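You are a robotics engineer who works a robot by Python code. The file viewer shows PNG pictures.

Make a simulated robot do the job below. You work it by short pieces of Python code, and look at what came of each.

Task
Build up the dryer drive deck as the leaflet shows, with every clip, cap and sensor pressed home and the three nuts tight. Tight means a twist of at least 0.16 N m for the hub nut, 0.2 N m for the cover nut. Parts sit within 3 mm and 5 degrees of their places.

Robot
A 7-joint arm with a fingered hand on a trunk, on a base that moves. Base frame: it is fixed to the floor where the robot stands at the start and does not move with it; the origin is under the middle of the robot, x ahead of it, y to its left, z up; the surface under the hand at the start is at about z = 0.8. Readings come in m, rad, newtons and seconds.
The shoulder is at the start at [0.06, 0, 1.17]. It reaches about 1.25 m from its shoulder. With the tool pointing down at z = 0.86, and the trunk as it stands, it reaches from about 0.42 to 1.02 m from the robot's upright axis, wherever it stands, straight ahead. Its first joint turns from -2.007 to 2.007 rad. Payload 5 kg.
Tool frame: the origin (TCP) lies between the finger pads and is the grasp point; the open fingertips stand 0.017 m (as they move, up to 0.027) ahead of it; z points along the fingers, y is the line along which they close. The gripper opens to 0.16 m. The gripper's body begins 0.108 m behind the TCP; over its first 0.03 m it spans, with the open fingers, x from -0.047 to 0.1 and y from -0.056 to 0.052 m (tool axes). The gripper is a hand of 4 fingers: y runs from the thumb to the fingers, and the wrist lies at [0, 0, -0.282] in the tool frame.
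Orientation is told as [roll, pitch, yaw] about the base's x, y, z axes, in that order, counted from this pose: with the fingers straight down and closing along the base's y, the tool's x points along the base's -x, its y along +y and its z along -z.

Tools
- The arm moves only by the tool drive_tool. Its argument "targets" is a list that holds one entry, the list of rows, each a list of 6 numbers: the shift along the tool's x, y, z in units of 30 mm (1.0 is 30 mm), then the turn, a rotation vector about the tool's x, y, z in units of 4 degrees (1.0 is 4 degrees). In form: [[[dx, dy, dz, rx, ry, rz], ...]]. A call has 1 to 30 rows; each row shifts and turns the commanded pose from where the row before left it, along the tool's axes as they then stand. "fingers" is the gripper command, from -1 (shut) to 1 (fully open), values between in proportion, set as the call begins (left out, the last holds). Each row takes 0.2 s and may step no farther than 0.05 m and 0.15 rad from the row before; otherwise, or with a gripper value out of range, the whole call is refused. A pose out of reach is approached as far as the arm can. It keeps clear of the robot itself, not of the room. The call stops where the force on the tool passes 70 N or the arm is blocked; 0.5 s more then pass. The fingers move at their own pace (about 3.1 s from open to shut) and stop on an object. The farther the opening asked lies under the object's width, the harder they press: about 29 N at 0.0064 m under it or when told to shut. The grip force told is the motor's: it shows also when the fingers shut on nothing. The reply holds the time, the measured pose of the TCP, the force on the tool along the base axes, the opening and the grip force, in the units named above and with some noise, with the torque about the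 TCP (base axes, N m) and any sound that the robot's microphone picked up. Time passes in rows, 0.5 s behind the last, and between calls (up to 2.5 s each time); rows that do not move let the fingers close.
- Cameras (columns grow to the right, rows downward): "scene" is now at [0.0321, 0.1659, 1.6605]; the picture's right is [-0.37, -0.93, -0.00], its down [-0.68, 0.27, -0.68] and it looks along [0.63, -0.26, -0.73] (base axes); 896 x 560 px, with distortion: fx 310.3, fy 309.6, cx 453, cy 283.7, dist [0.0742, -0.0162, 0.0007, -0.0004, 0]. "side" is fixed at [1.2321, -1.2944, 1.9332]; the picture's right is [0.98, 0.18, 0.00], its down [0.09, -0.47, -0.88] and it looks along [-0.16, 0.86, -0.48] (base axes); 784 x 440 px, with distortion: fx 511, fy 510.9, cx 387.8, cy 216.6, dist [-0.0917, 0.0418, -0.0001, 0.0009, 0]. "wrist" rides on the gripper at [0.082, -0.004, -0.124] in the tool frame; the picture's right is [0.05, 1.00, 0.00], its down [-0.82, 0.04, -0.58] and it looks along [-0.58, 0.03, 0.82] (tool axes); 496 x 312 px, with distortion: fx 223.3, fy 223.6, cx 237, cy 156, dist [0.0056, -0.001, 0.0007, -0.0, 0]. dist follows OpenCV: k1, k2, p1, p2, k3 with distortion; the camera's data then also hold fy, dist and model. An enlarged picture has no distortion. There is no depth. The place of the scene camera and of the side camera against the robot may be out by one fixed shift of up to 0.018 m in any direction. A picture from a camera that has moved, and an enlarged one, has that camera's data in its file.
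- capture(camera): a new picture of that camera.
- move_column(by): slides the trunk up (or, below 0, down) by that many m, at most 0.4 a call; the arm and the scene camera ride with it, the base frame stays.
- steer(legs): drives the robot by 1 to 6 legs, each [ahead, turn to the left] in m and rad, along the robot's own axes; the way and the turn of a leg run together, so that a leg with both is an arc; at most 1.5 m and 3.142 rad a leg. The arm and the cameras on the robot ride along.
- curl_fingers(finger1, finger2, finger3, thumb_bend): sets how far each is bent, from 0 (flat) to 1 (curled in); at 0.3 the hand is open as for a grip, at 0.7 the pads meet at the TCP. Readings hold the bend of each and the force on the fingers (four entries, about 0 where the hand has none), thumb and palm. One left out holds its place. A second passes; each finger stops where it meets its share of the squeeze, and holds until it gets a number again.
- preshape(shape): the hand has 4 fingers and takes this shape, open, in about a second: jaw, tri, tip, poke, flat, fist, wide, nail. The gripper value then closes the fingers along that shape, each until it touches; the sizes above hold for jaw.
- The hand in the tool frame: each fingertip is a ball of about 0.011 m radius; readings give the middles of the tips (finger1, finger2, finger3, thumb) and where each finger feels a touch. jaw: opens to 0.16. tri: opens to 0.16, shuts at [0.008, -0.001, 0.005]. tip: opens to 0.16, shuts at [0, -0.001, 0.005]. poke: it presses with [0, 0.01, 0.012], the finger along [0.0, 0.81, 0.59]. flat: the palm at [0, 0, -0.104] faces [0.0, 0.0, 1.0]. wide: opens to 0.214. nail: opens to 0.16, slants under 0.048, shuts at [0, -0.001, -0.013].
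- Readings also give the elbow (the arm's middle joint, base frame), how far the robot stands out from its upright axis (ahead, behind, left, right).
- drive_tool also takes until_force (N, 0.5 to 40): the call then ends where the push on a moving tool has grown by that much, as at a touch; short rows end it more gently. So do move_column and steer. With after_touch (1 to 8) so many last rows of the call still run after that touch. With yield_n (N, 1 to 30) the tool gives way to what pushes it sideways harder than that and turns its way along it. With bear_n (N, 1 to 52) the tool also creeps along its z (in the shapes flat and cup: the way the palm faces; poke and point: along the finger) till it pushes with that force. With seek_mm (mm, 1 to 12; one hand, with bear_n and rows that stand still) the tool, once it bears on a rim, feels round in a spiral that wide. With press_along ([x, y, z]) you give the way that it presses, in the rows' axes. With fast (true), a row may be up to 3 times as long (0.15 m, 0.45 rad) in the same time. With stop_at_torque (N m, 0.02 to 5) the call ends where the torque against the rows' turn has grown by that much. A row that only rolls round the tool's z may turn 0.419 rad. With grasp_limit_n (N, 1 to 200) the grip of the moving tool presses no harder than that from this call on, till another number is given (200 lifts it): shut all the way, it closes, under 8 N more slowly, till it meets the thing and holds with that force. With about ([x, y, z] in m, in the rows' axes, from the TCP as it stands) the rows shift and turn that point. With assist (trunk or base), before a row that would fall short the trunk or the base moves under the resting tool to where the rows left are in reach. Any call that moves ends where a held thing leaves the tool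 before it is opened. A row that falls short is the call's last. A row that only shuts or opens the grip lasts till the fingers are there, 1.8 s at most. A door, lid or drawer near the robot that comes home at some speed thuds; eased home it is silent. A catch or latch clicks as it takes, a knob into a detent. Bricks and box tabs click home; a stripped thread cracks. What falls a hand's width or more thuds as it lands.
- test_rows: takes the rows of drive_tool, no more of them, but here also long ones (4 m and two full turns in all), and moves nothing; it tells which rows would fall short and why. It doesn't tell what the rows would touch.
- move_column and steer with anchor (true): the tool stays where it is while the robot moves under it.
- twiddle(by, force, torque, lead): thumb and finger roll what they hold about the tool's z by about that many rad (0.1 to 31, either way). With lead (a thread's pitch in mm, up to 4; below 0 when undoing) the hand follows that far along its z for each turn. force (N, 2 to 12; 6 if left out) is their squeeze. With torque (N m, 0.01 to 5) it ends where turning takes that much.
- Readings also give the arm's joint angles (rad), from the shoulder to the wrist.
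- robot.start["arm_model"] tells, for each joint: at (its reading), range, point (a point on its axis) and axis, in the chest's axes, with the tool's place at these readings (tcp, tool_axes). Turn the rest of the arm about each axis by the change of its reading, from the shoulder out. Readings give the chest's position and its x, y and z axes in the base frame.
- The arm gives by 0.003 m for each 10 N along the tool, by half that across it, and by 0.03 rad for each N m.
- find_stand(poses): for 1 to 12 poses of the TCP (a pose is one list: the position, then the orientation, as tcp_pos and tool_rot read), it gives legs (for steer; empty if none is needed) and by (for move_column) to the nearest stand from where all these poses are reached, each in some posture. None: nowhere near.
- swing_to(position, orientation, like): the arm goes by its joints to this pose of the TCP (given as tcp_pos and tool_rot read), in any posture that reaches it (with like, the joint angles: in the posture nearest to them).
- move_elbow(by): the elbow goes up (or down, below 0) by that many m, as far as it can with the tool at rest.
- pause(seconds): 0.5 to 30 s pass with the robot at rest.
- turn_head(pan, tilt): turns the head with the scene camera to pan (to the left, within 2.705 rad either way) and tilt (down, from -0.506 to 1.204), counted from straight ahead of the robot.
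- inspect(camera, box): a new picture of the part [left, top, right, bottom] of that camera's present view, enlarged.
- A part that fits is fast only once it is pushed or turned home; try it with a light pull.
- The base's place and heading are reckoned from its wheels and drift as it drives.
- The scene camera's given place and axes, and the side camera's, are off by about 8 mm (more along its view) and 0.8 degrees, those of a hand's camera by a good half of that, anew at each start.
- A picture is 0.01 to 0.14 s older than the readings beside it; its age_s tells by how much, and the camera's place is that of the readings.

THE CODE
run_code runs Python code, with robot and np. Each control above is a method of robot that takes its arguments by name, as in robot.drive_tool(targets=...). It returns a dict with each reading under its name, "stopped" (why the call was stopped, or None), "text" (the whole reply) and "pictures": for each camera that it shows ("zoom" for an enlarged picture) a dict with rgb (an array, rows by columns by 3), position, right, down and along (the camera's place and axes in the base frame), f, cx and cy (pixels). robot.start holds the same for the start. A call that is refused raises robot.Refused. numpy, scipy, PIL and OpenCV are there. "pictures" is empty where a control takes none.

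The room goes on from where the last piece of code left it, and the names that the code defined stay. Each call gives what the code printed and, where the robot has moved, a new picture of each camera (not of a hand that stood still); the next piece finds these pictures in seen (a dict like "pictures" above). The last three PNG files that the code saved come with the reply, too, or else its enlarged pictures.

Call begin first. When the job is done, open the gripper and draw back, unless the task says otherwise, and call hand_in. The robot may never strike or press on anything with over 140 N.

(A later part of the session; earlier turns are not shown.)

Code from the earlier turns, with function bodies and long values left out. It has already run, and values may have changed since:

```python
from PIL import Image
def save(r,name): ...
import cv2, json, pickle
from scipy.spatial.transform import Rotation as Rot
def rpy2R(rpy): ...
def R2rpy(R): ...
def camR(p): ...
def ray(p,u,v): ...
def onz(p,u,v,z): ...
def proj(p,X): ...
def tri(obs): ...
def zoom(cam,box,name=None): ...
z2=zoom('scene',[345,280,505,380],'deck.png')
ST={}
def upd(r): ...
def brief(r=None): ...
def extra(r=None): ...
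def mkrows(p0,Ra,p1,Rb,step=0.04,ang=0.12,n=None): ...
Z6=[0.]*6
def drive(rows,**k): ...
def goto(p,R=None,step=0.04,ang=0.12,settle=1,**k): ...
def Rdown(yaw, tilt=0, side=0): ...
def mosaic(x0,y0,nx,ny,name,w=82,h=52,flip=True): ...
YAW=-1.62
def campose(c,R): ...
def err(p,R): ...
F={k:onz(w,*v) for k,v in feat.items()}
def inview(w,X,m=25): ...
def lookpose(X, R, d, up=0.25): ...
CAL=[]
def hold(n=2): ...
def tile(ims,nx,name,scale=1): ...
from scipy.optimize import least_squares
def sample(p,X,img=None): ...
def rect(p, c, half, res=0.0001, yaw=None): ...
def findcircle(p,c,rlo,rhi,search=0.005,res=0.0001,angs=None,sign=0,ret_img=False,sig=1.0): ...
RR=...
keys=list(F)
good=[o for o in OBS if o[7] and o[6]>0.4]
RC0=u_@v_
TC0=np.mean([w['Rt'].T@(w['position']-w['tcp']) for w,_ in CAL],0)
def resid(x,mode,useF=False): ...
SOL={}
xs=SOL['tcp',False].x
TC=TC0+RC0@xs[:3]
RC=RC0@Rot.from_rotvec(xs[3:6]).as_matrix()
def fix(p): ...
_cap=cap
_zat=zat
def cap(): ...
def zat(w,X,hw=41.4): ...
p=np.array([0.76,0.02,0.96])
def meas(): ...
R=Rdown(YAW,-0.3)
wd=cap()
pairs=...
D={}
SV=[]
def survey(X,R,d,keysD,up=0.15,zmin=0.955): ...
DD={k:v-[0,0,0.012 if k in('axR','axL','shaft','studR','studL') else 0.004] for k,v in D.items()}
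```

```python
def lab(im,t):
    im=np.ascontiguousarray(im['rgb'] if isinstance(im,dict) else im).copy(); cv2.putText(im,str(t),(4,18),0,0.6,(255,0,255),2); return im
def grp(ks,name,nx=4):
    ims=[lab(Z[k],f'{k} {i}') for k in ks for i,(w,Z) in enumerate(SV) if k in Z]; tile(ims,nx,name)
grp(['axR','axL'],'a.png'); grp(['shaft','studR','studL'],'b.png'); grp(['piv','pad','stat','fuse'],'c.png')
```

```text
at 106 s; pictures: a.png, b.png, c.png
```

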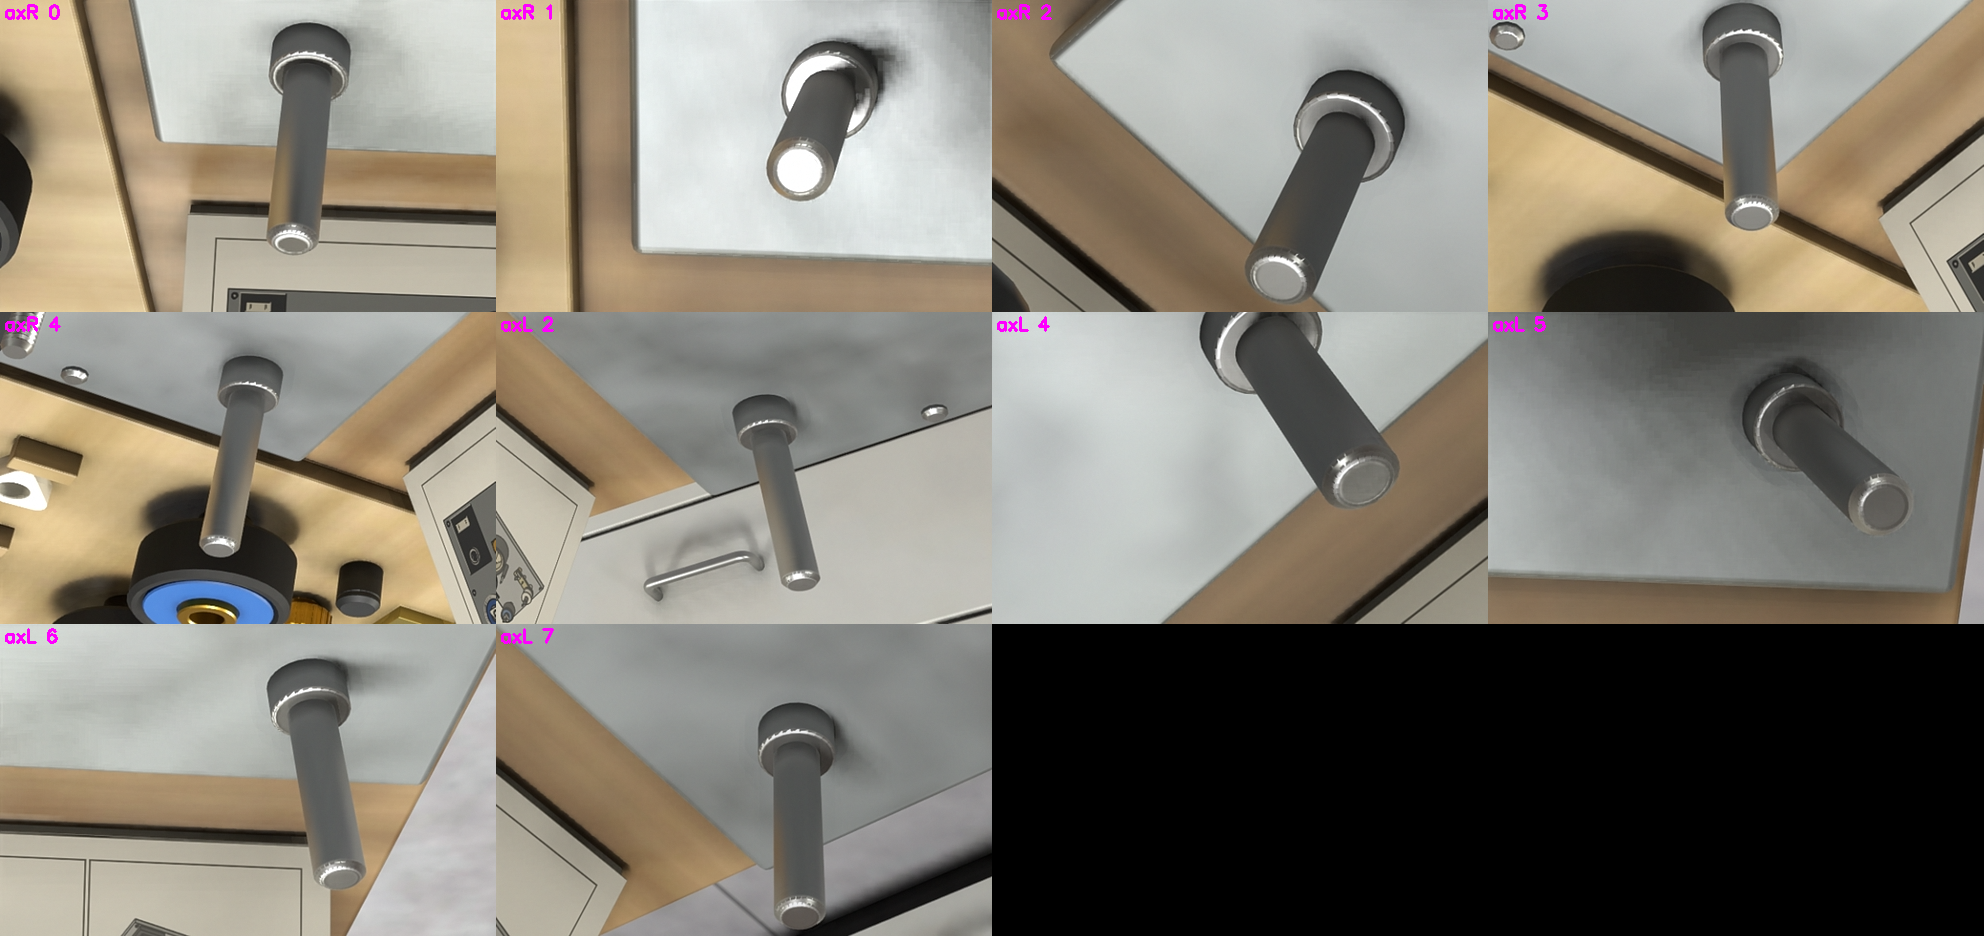

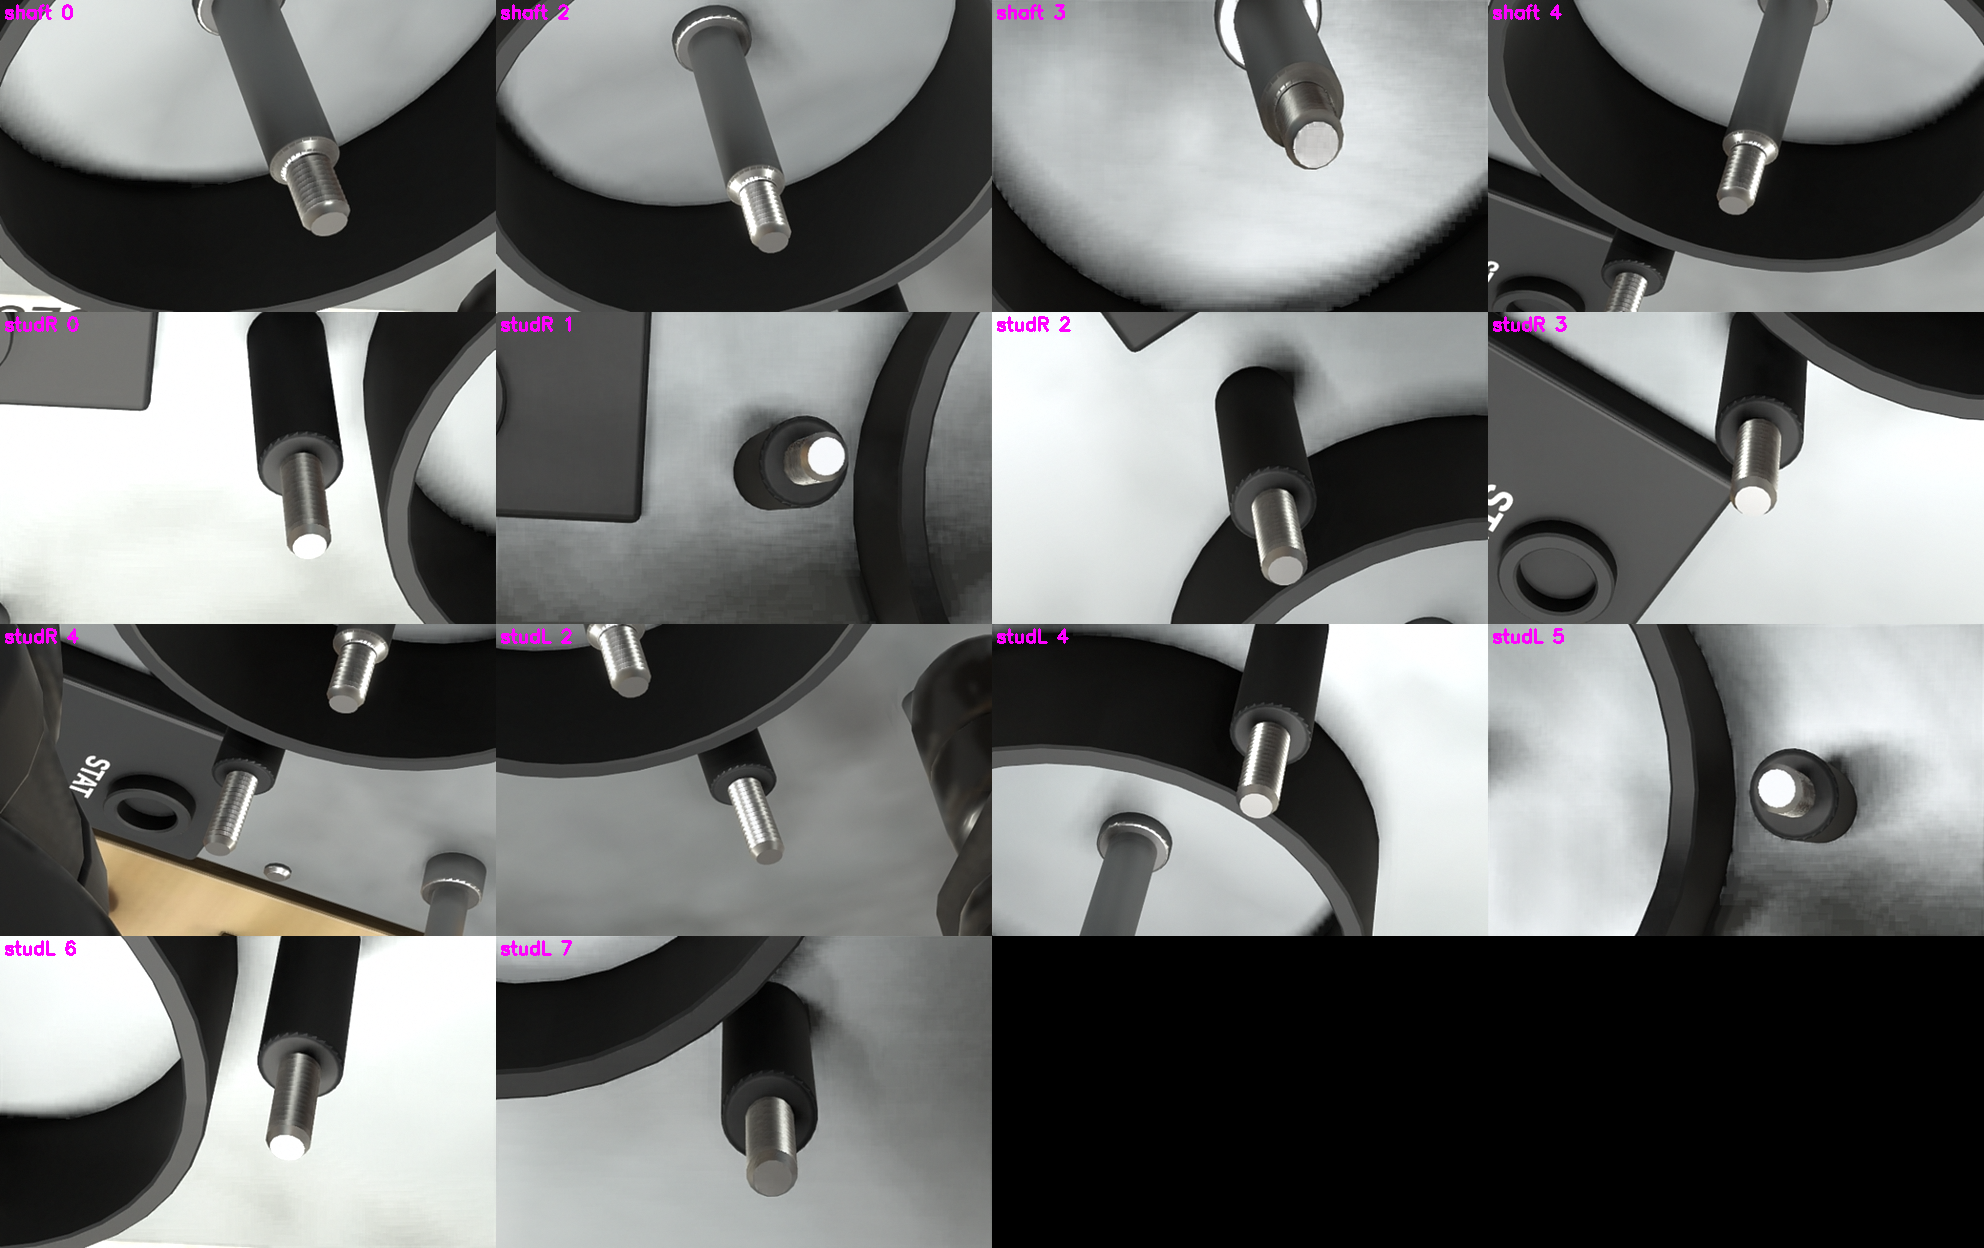

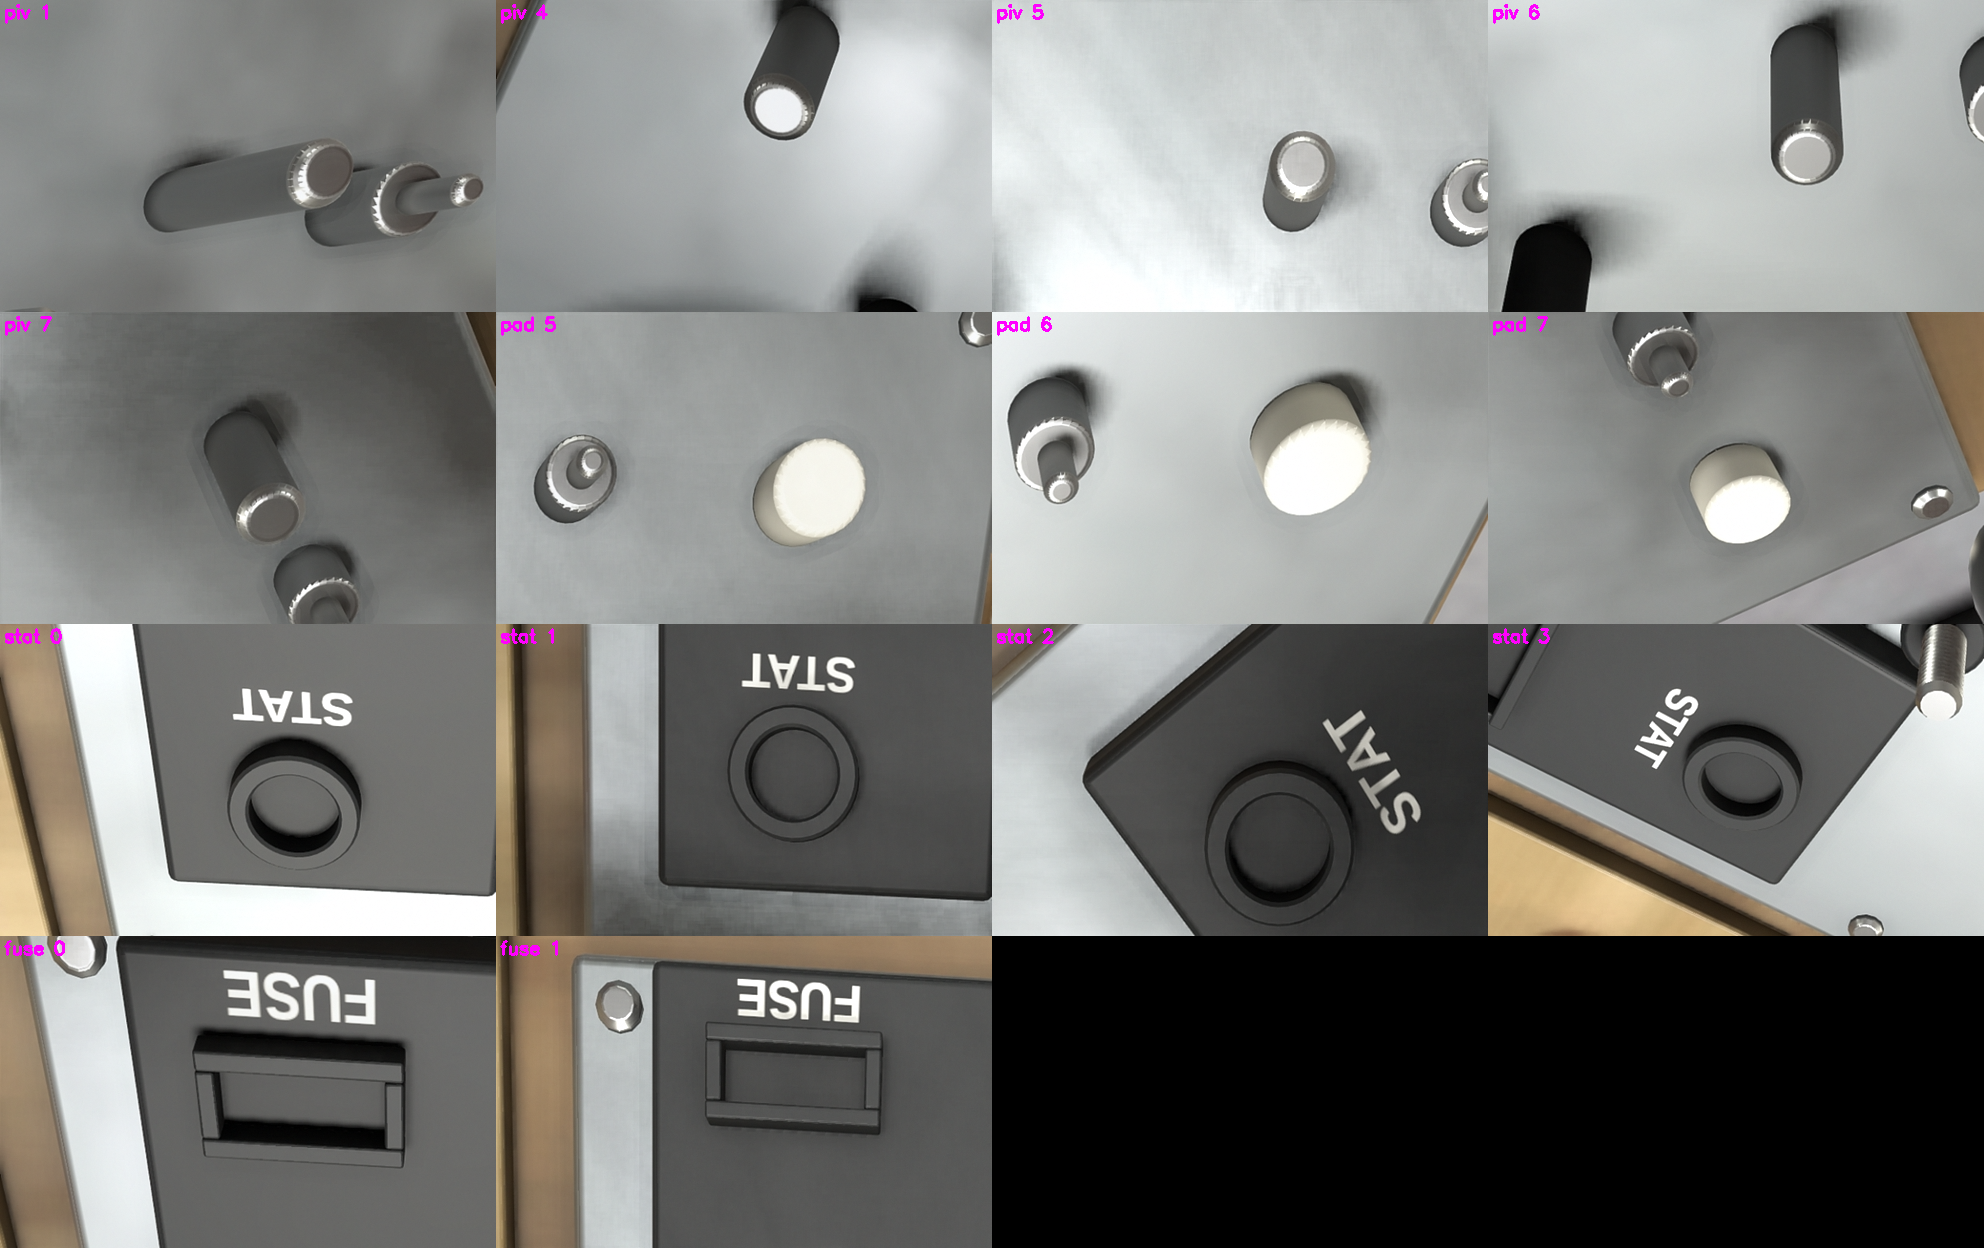

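```python
PK={'axR':{0:(292,244),1:(303,170),2:(288,279),3:(264,217),4:(219,235)},
'axL':{2:(305,269),4:(372,169),5:(396,195),6:(339,254),7:(303,292)},
'shaft':{0:(328,223),2:(276,241),3:(326,144),4:(245,205)},
'studR':{0:(309,233),1:(330,142),2:(293,258),3:(264,188),4:(218,224)},
'studL':{2:(272,232),4:(264,180),5:(288,164),6:(287,211),7:(276,242)},
'piv':{1:(326,171),4:(282,109),5:(310,164),6:(318,157),7:(271,206)},
'pad':{5:(323,175),6:(326,158),7:(259,199)},
'stat':{0:(294,190),1:(296,150),2:(287,224),3:(254,159)}}
ob=[(i,k,p,u,v) for i,k,p,u,v,r_,s,ok in good]
for k,d in PK.items():
    for i,uv in d.items(): ob.append((10+i,k,SV[i][1][k],*uv))
for i,kk,uv in [(1,'piv',(470,188)),(5,'pad',(95,149)),(6,'pad',(69,179)),(7,'pad',(188,75))]: ob.append((10+i,'pin',SV[i][1][kk],*uv))
for j,(a,b) in enumerate([((194,114),(210,86)),((405,125),(387,96)),((404,231),(385,190)),((203,220),(210,181))]):
    ob+= [(10,'fu%d'%j,SV[0][1]['fuse'],*a),(11,'fu%d'%j,SV[1][1]['fuse'],*b)]
K=sorted(set(o[1] for o in ob)); NV=18
X0=np.array([tri([(fix(o[2]),o[3],o[4]) for o in ob if o[1]==k]) for k in K])
def res2(x):
    out=[]; V=x[6:6+6*NV].reshape(-1,6); P=x[6+6*NV:].reshape(-1,3)
    for i,k,p,u,v in ob:
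        Rt=Rot.from_rotvec(V[i,3:]).as_matrix()@p['Rt']; o=p['tcp']+V[i,:3]+Rt@(TC+x[:3]); Rc=Rt@RC@Rot.from_rotvec(x[3:6]).as_matrix()
        c=Rc.T@(P[K.index(k)]-o)
        out+=[(c[0]-(u-p['cx'])/p['f']*c[2])/0.00018,(c[1]-(v-p['cy'])/p['f']*c[2])/0.00018]
    return np.r_[out,(V[:,:3]/0.0007).ravel(),(V[:,3:]/0.002).ravel()]
s=least_squares(res2,np.r_[np.zeros(6+6*NV),X0.ravel()],loss='soft_l1',f_scale=2,x_scale=0.001,max_nfev=30)
cov=np.linalg.inv(s.jac.T@s.jac)
print(s.x[:6]*1e3,np.sqrt(np.diag(cov))[:6]*1e3, 'rms',np.sqrt(np.mean(s.fun[:2*len(ob)]**2)))
V=s.x[6:6+6*NV].reshape(-1,6); print(np.round(V*1e3,1)); P=s.x[6+6*NV:].reshape(-1,3)
for k,x_ in zip(K,P): print(k,x_)
```

```text
[-3.1511 -0.8335  5.3049  1.073   4.2265 -1.2488] [0.5017 0.4251 1.0823 1.1976 1.473  1.8103] rms 0.5016409250243766
[[ 0.3  0.2  0.6  0.7 -0.1 -0.5]
 [-0.3 -1.1  0.2 -0.4  0.6  0.3]
 [ 0.5  0.1  0.1  1.  -0.7  0.6]
 [-0.3  0.6 -0.1  0.7 -0.   0.9]
 [ 0.2 -0.2 -0.3 -0.1 -0.1  0.9]
 [ 0.2 -0.6 -0.2 -0.6 -1.2 -1.3]
 [-0.3  0.  -0.1 -0.3  1.2  1.7]
 [-0.5  0.2 -0.2  0.7  0.4 -1.3]
 [-0.2  0.4  0.1  0.1  0.3 -2. ]
 [ 0.3  0.2  0.  -1.8 -0.3  0.5]
 [ 0.3 -0.7 -0.3  1.1 -2.3 -3.2]
 [-0.5 -0.1  0.   0.5 -0.4 -1. ]
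 [ 0.1  0.5  1.2 -1.6 -0.9  1.4]
 [ 0.1  0.3  0.1  0.3  0.4  1.2]
 [ 0.6 -0.1 -0.3 -0.2  1.3 -0.6]
 [-0.4 -0.  -0.7  1.  -0.1 -0.4]
 [-0.1  0.2  0.6 -1.8 -0.2  1.3]
 [-0.1 -0.1 -0.2  0.2  0.7  1. ]]
axL [ 1.2789 -0.0859  0.8923]
axR [ 0.9296 -0.0675  0.8924]
fu0 [0.9223 0.0938 0.8499]
fu1 [0.9541 0.0923 0.8497]
fu2 [0.9534 0.0765 0.8501]
fu3 [0.9213 0.078  0.8499]
nut1 [ 0.7703 -0.1604  0.8424]
nutH [ 0.7103 -0.1616  0.8425]
pad [1.2879 0.047  0.8457]
pin [1.2408 0.0493 0.8575]
piv [1.2059 0.0512 0.8645]
pul [ 0.7272 -0.0144  0.8486]
red1 [0.8374 0.0352 0.8411]
red2 [0.7827 0.038  0.841 ]
rol2 [ 0.7305 -0.0992  0.8656]
shaft [1.0787 0.0128 0.8998]
st1 [0.7278 0.041  0.8407]
st2 [0.6759 0.0436 0.8406]
stat [0.9346 0.0301 0.8494]
studL [1.1567 0.0087 0.8937]
studR [1.001  0.0169 0.8937]
wheel [ 0.6119 -0.075   0.8762]
at 106 s; pictures: none, as the robot has not moved
```

```python
TC=TC+s.x[:3]; RC=RC@Rot.from_rotvec(s.x[3:6]).as_matrix(); print(TC)
W={k:x_.copy() for k,x_ in zip(K,P)}
YAW=-1.6234
for lst,off in ((CAL,0),(SV,10)):
    for i,(w,Zs) in enumerate(lst):
        def adj(p):
            p=dict(p); p['tcp']=p['tcp']+V[off+i,:3]; p['Rt']=Rot.from_rotvec(V[off+i,3:]).as_matrix()@p['Rt']; return fix(p)
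        lst[i]=(adj(w),{k:adj(z) for k,z in Zs.items()})
goto([1.05,0.03,1.0],Rdown(YAW)); goto([0.80,0.0,0.98],Rdown(YAW))
def tips(): 
    r=ST['r']; print(r['shape'],'w',r['width'],'bend',r['bend'],'tips',r['fingertips'],'ff',r['finger forces'])
def fw(width): return float(np.clip(width/0.08-1,-1,1))
def ovtips(w):
    im=cv2.resize(w['rgb'],None,fx=2,fy=2,interpolation=cv2.INTER_CUBIC)
    for t in ST['r']['fingertips']:
        X=w['tcp']+w['Rt']@np.array(t); d=np.linalg.norm(X-w['position']); u,v=proj(w,X)[0]
        cv2.circle(im,(int(2*u+.5),int(2*v+.5)),int(2*0.011/d*w['f']),(0,255,0),1)
    u,v=proj(w,w['tcp'])[0]; cv2.drawMarker(im,(int(2*u+.5),int(2*v+.5)),(255,0,255),0,12)
    return im
ims=[];ims2=[]
for sh,wid in (('tri',0.03),('tip',0.03),('nail',0.04),('nail',0.02)):
    upd(robot.preshape(shape=sh)); drive([Z6]*3,fingers=fw(wid)); hold(8); tips(); ims.append(ovtips(cap()))
    sc=robot.capture(camera='side')['pictures']['side']; u,v=proj(sc,ST['p']+[0,0,0.05])[0]; ims2.append(zoom('side',[u-65,v-37,u+65,v+37]))
tile(ims,2,'a.png'); tile(ims2,2,'b.png')
```

```text
[ 0.0764 -0.0095 -0.1165]
tri w 0.0299 bend [0.63, 0.63, 0.05, 0.62] tips [[0.0302, 0.025, 0.006], [0.0002, 0.0241, 0.0065], [-0.0309, 0.1183, -0.0094], [-0.0005, -0.0267, 0.0044]] ff [0.1, 0.0, 0.0, 0.0, 0.0, 0.0]
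tip w 0.0308 bend [0.01, 0.63, 0.01, 0.62] tips [[0.0302, 0.1252, -0.0147], [0.0, 0.0263, 0.0055], [-0.0302, 0.124, -0.0141], [0.0001, -0.0278, 0.0044]] ff [0.0, 0.0, 0.0, 0.0, 0.1, 0.0]
nail w 0.0384 bend [0.02, 0.64, 0.02, 0.5] tips [[0.0301, 0.1228, -0.0133], [0.0002, 0.031, -0.0107], [-0.0295, 0.125, -0.0153], [-0.0005, -0.0328, -0.0129]] ff [0.1, 0.0, 0.0, 0.0, 0.1, 0.0]
nail w 0.0195 bend [0.02, 0.71, 0.01, 0.55] tips [[0.0299, 0.122, -0.0129], [0.0005, 0.0201, -0.0127], [-0.0295, 0.125, -0.0153], [0.0001, -0.0228, -0.0136]] ff [0.0, 0.1, 0.0, 0.0, 0.0, 0.1]
at 135 s; pictures: scene, wrist, side, a.png, b.png
```

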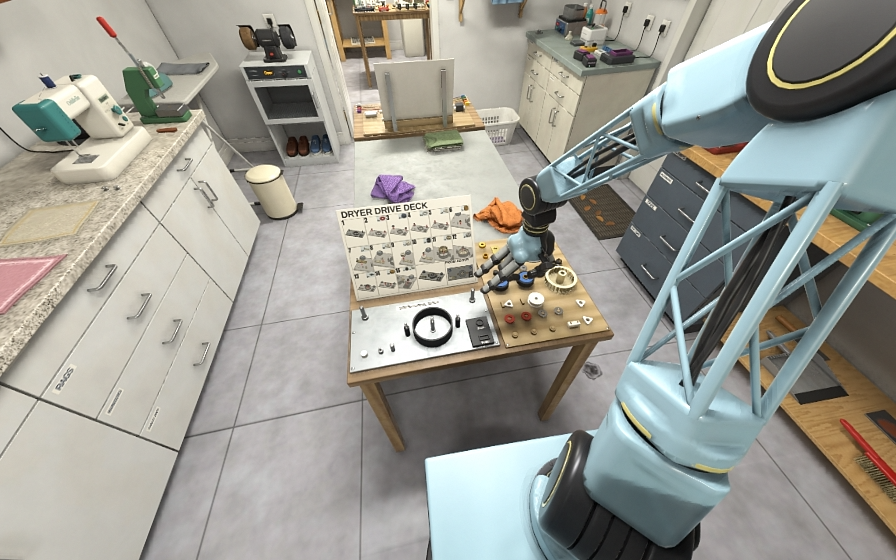

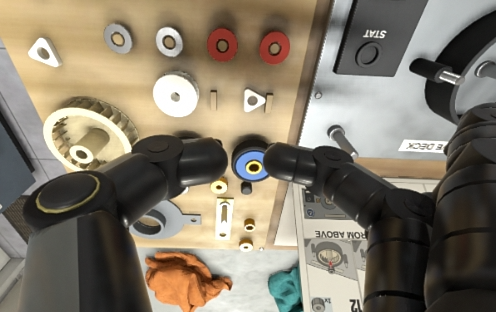

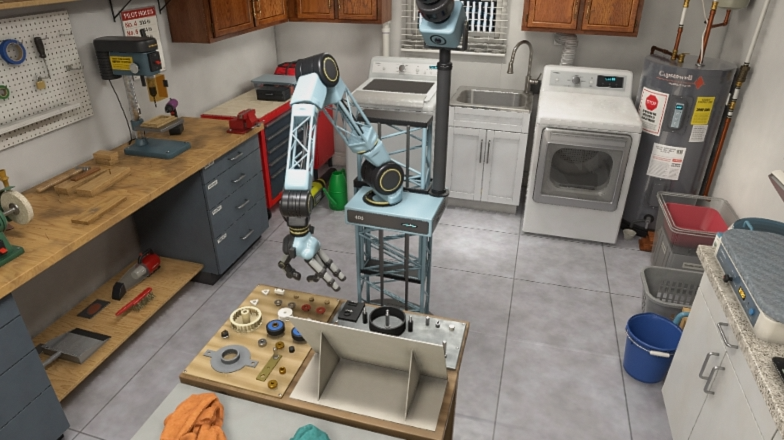

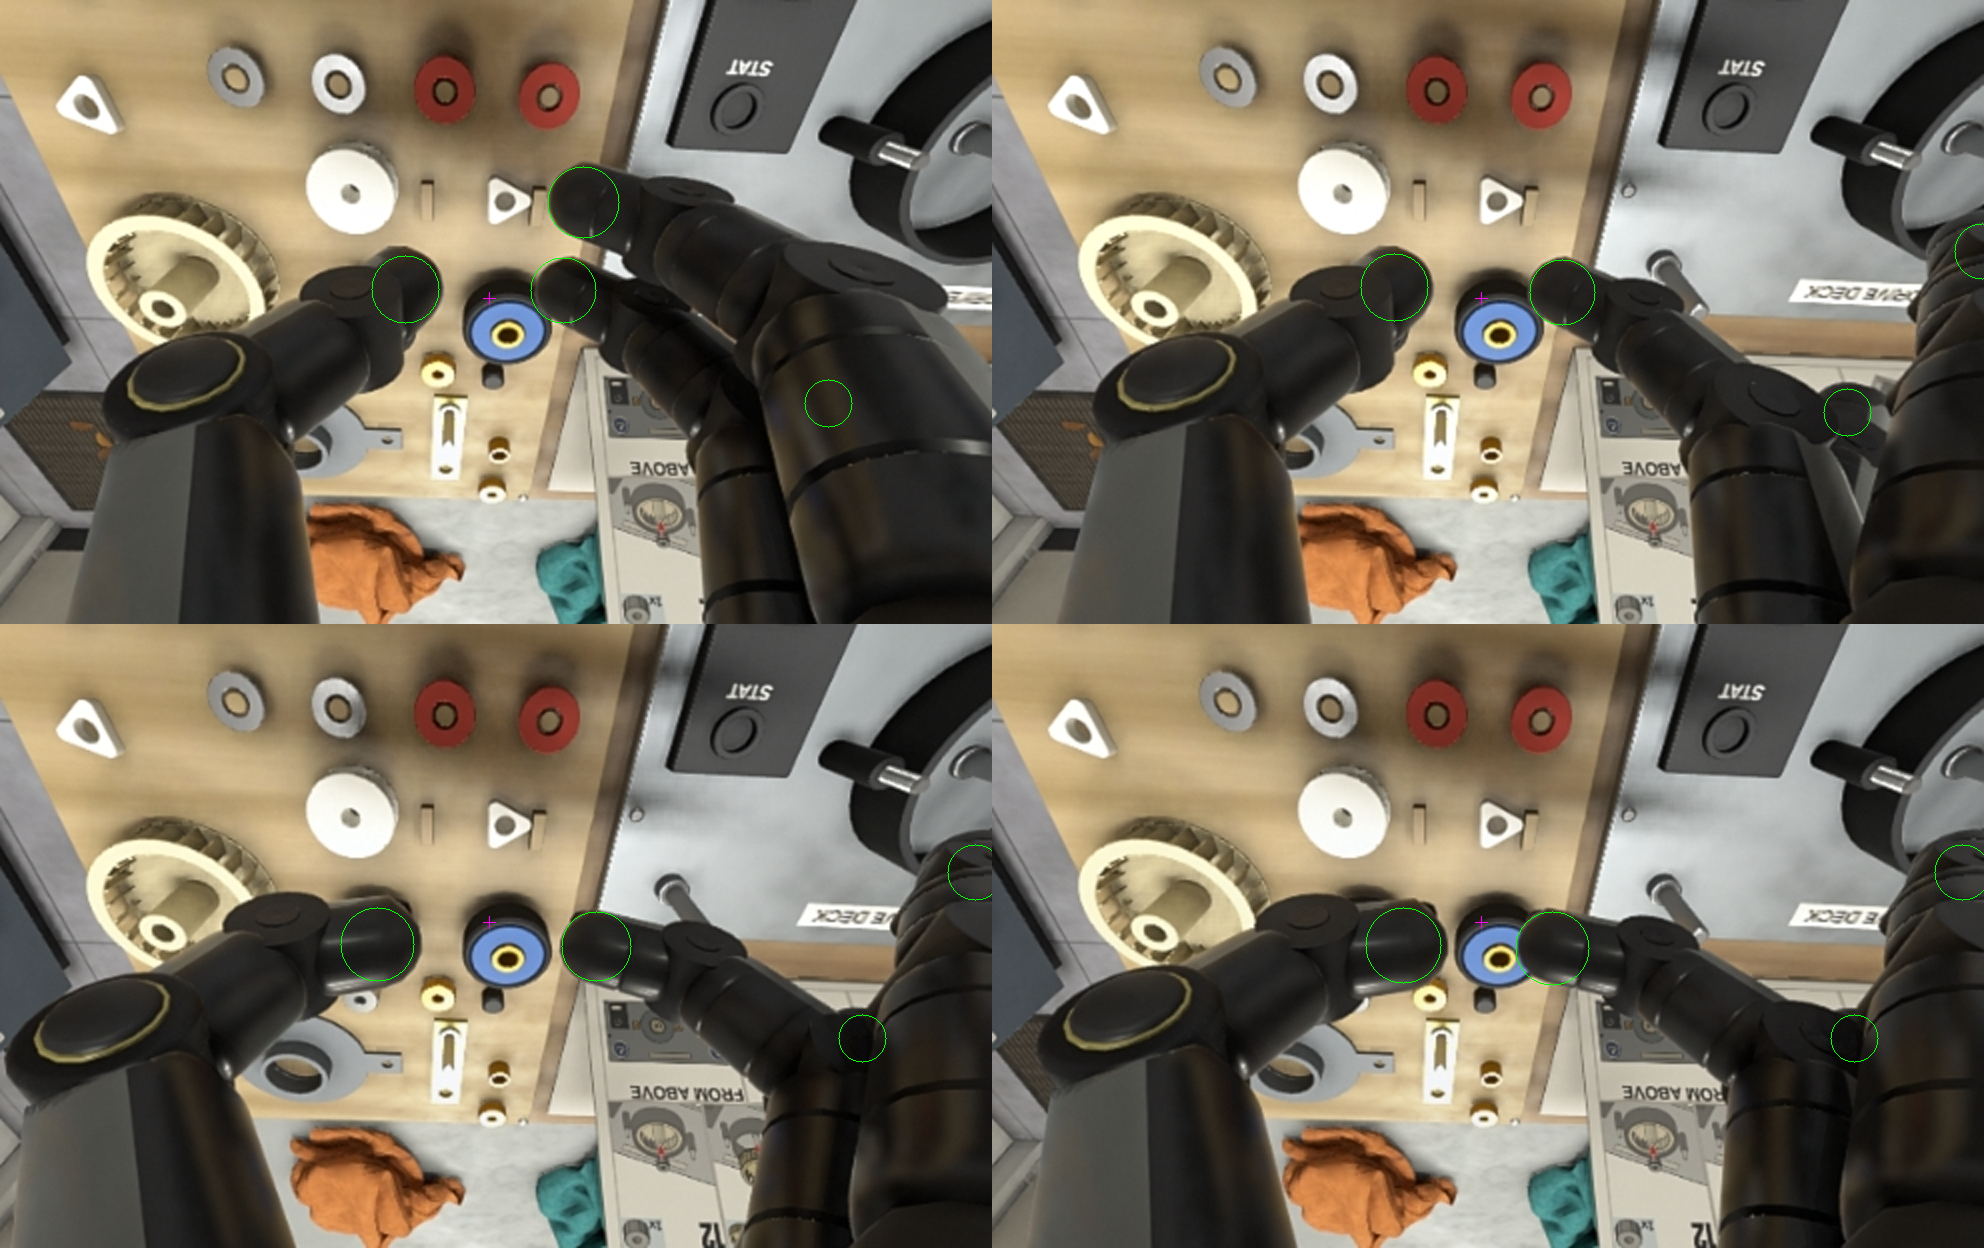

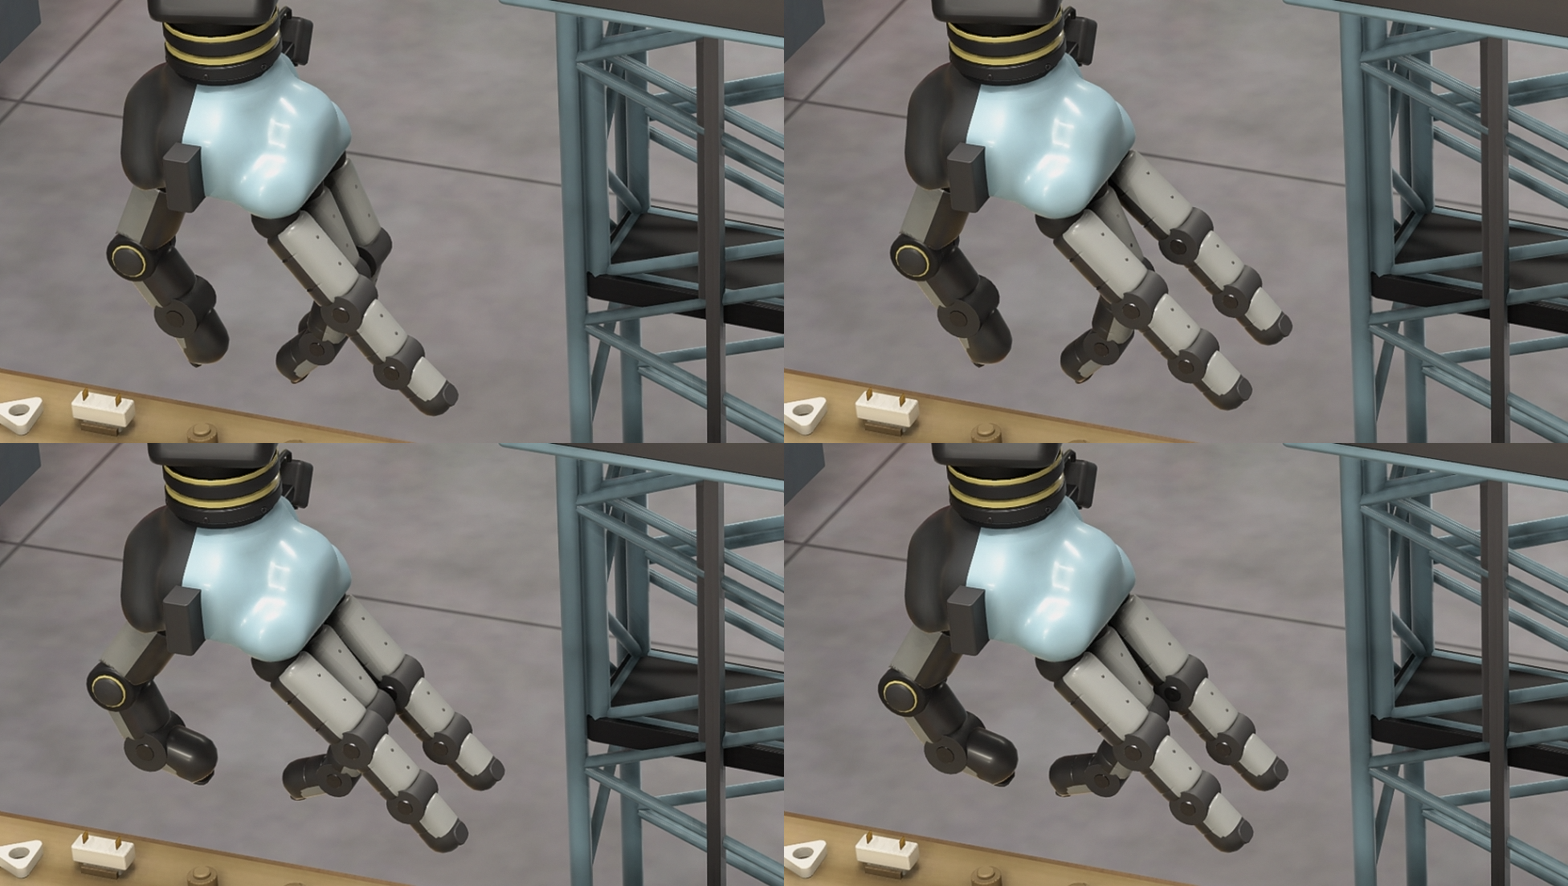

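```python
upd(robot.preshape(shape='jaw')); drive([Z6]*3,fingers=1.0)
w0=CAL[0][0]; w1=CAL[1][0]; w2=CAL[2][0]
G={}
G['clipA']=onz(w0,354,117,0.836); G['clipB']=onz(w0,132,63,0.836); G['clipC']=onz(w2,1115-992,24,0.836); G['fuseP']=onz(w2,1177-992,19,0.845)
G['cap']=onz(w0,340,243,0.843); G['bush']=onz(w1,804-496,247,0.842); G['nut2']=onz(w1,796-496,268,0.842); G['statP']=onz(w1,646-496,212,0.845)
G['cover']=onz(w1,697-496,243,0.845); G['armAx']=onz(w0,316,297,0.865)-[0,0,0.015]; G['armH']=onz(w1,777-496,257,0.832); G['rol1']=onz(w1,829-496,192,0.8656)
G['earR']=onz(w1,653-496,240,0.832); G['earL']=onz(w1,743-496,241,0.832)
for k in G: print(k,G[k])
G2=dict(G); G2.update({k:W[k]-[0,0,0.005] for k in ('red1','red2','st1','st2','pul','rol2','nut1','nutH','wheel')})
for X,(yw,tl),d in [([0.76,-0.22,0.84],(0,-0.4),0.27),([0.62,-0.2,0.84],(0,-0.4),0.27),([0.60,0.05,0.84],(0,-0.45),0.25),([0.78,-0.02,0.84],(0,-0.45),0.25),([0.60,0.06,0.84],(0,0.55),0.3),([0.76,-0.2,0.84],(0.9,0.3),0.3),([0.66,-0.2,0.84],(-1.2,0.1),0.3),([0.6,0.04,0.84],(1.2,0.5),0.3)]:
    survey(X,Rdown(YAW+yw,tl),d,G2,zmin=0.965)
tile([s_[0] for s_ in SV[8:]],4,'a.png')
```

```text
clipA [ 0.8188 -0.0238  0.836 ]
clipB [0.5888 0.0293 0.836 ]
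clipC [0.6019 0.0964 0.836 ]
fuseP [0.6554 0.1037 0.845 ]
cap [ 0.8108 -0.1645  0.843 ]
bush [ 0.8166 -0.2481  0.842 ]
nut2 [ 0.8139 -0.3136  0.842 ]
statP [ 0.5758 -0.157   0.845 ]
cover [ 0.6409 -0.231   0.845 ]
armAx [ 0.7777 -0.2131  0.85  ]
armH [ 0.7786 -0.2943  0.832 ]
rol1 [ 0.813  -0.0994  0.8656]
earR [ 0.5647 -0.2413  0.832 ]
earL [ 0.7156 -0.2456  0.832 ]
8 [ 0.7569 -0.2287  0.9731] ['cap', 'bush', 'nut2', 'statP', 'armAx', 'armH', 'earL', 'nut1', 'nutH']
9 [ 0.6169 -0.2087  0.9731] ['statP', 'cover', 'earR', 'earL', 'nutH']
10 [0.5966 0.0346 0.9725] ['clipB', 'clipC', 'fuseP', 'statP', 'st2', 'nutH', 'wheel']
11 [ 0.7766 -0.0354  0.9725] ['clipA', 'cap', 'armAx', 'rol1', 'earL', 'red1', 'red2', 'st1', 'st2', 'pul', 'rol2', 'nut1', 'nutH']
12 [0.6045 0.2311 0.9668] ['clipB', 'clipC', 'fuseP', 'cap', 'bush', 'nut2', 'statP', 'cover', 'armAx', 'armH', 'earR', 'earL', 'st1', 'st2', 'pul', 'rol2', 'nut1', 'nutH', 'wheel']
13 [ 0.683  -0.1364  0.9692] ['cap', 'bush', 'nut2', 'armAx', 'armH', 'rol1', 'earL', 'red1', 'rol2', 'nut1', 'nutH']
14 [ 0.7224 -0.1762  0.978 ] ['nut2', 'statP', 'cover', 'armAx', 'armH', 'earR', 'earL', 'rol2', 'nutH']
15 [0.4557 0.1003 0.9695] ['clipA', 'clipB', 'clipC', 'fuseP', 'cap', 'bush', 'nut2', 'armAx', 'rol1', 'red1', 'red2', 'st1', 'st2', 'pul', 'rol2', 'nut1', 'nutH', 'wheel']
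at 159 s; pictures: scene, wrist, side, a.png
```

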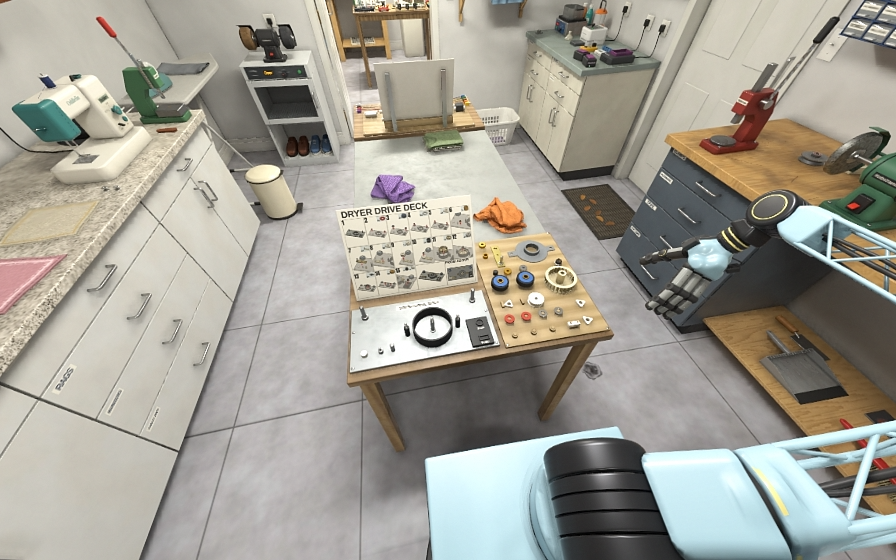

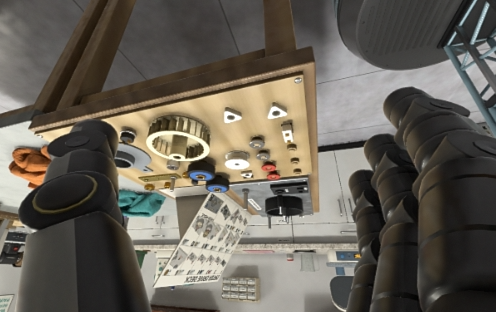

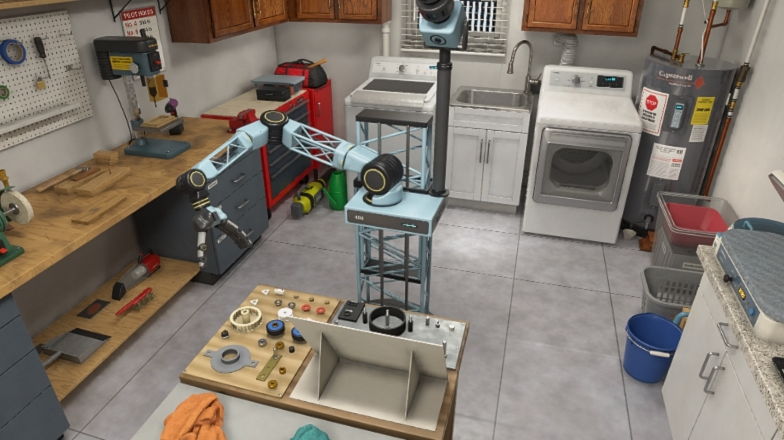

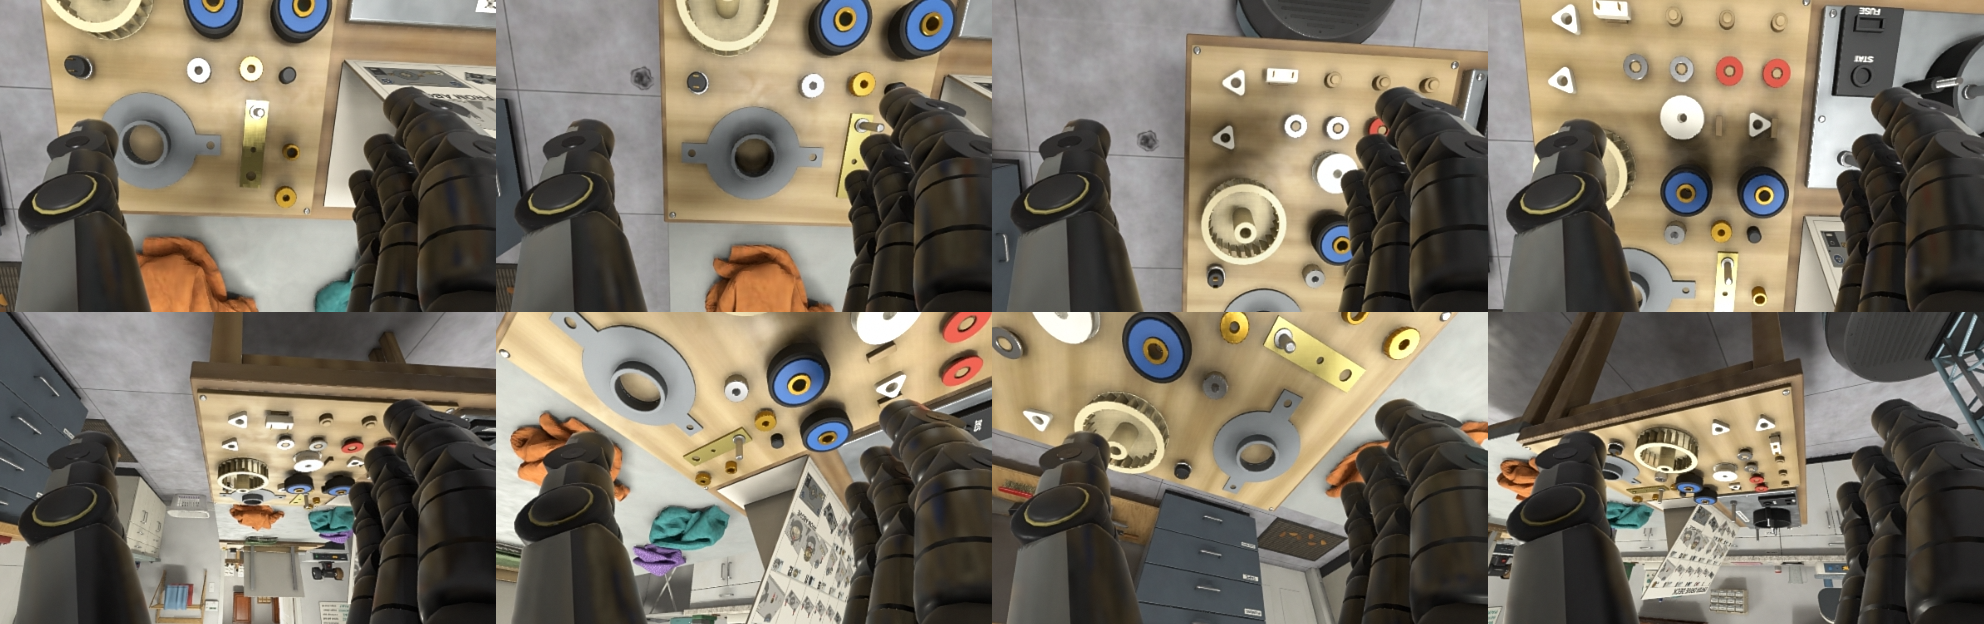

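```python
goto([0.72,0.03,1.0],Rdown(YAW))
grp(['clipA','clipB','clipC','fuseP','statP'],'a.png'); 
def grp2(lst,name,nx=4): tile([lab(SV[i][1][k],f'{k} {i}') for k,i in lst],nx,name)
grp2([('cap',8),('cap',13),('bush',8),('bush',13),('nut2',8),('nut2',13),('nut2',14),('armAx',8),('armAx',13),('armAx',14),('armH',8),('armH',13),('armH',14),('rol1',11),('rol1',13),('rol1',15)],'b.png')
grp2([('cover',9),('cover',14),('cover',12),('earR',9),('earR',14),('earL',8),('earL',9),('earL',13),('earL',14),('st1',12),('pul',12),('rol2',12),('wheel',12),('wheel',15),('st2',15),('pul',15)],'c.png')
```

```text
at 162 s; pictures: scene, wrist, side, a.png, b.png, c.png
```

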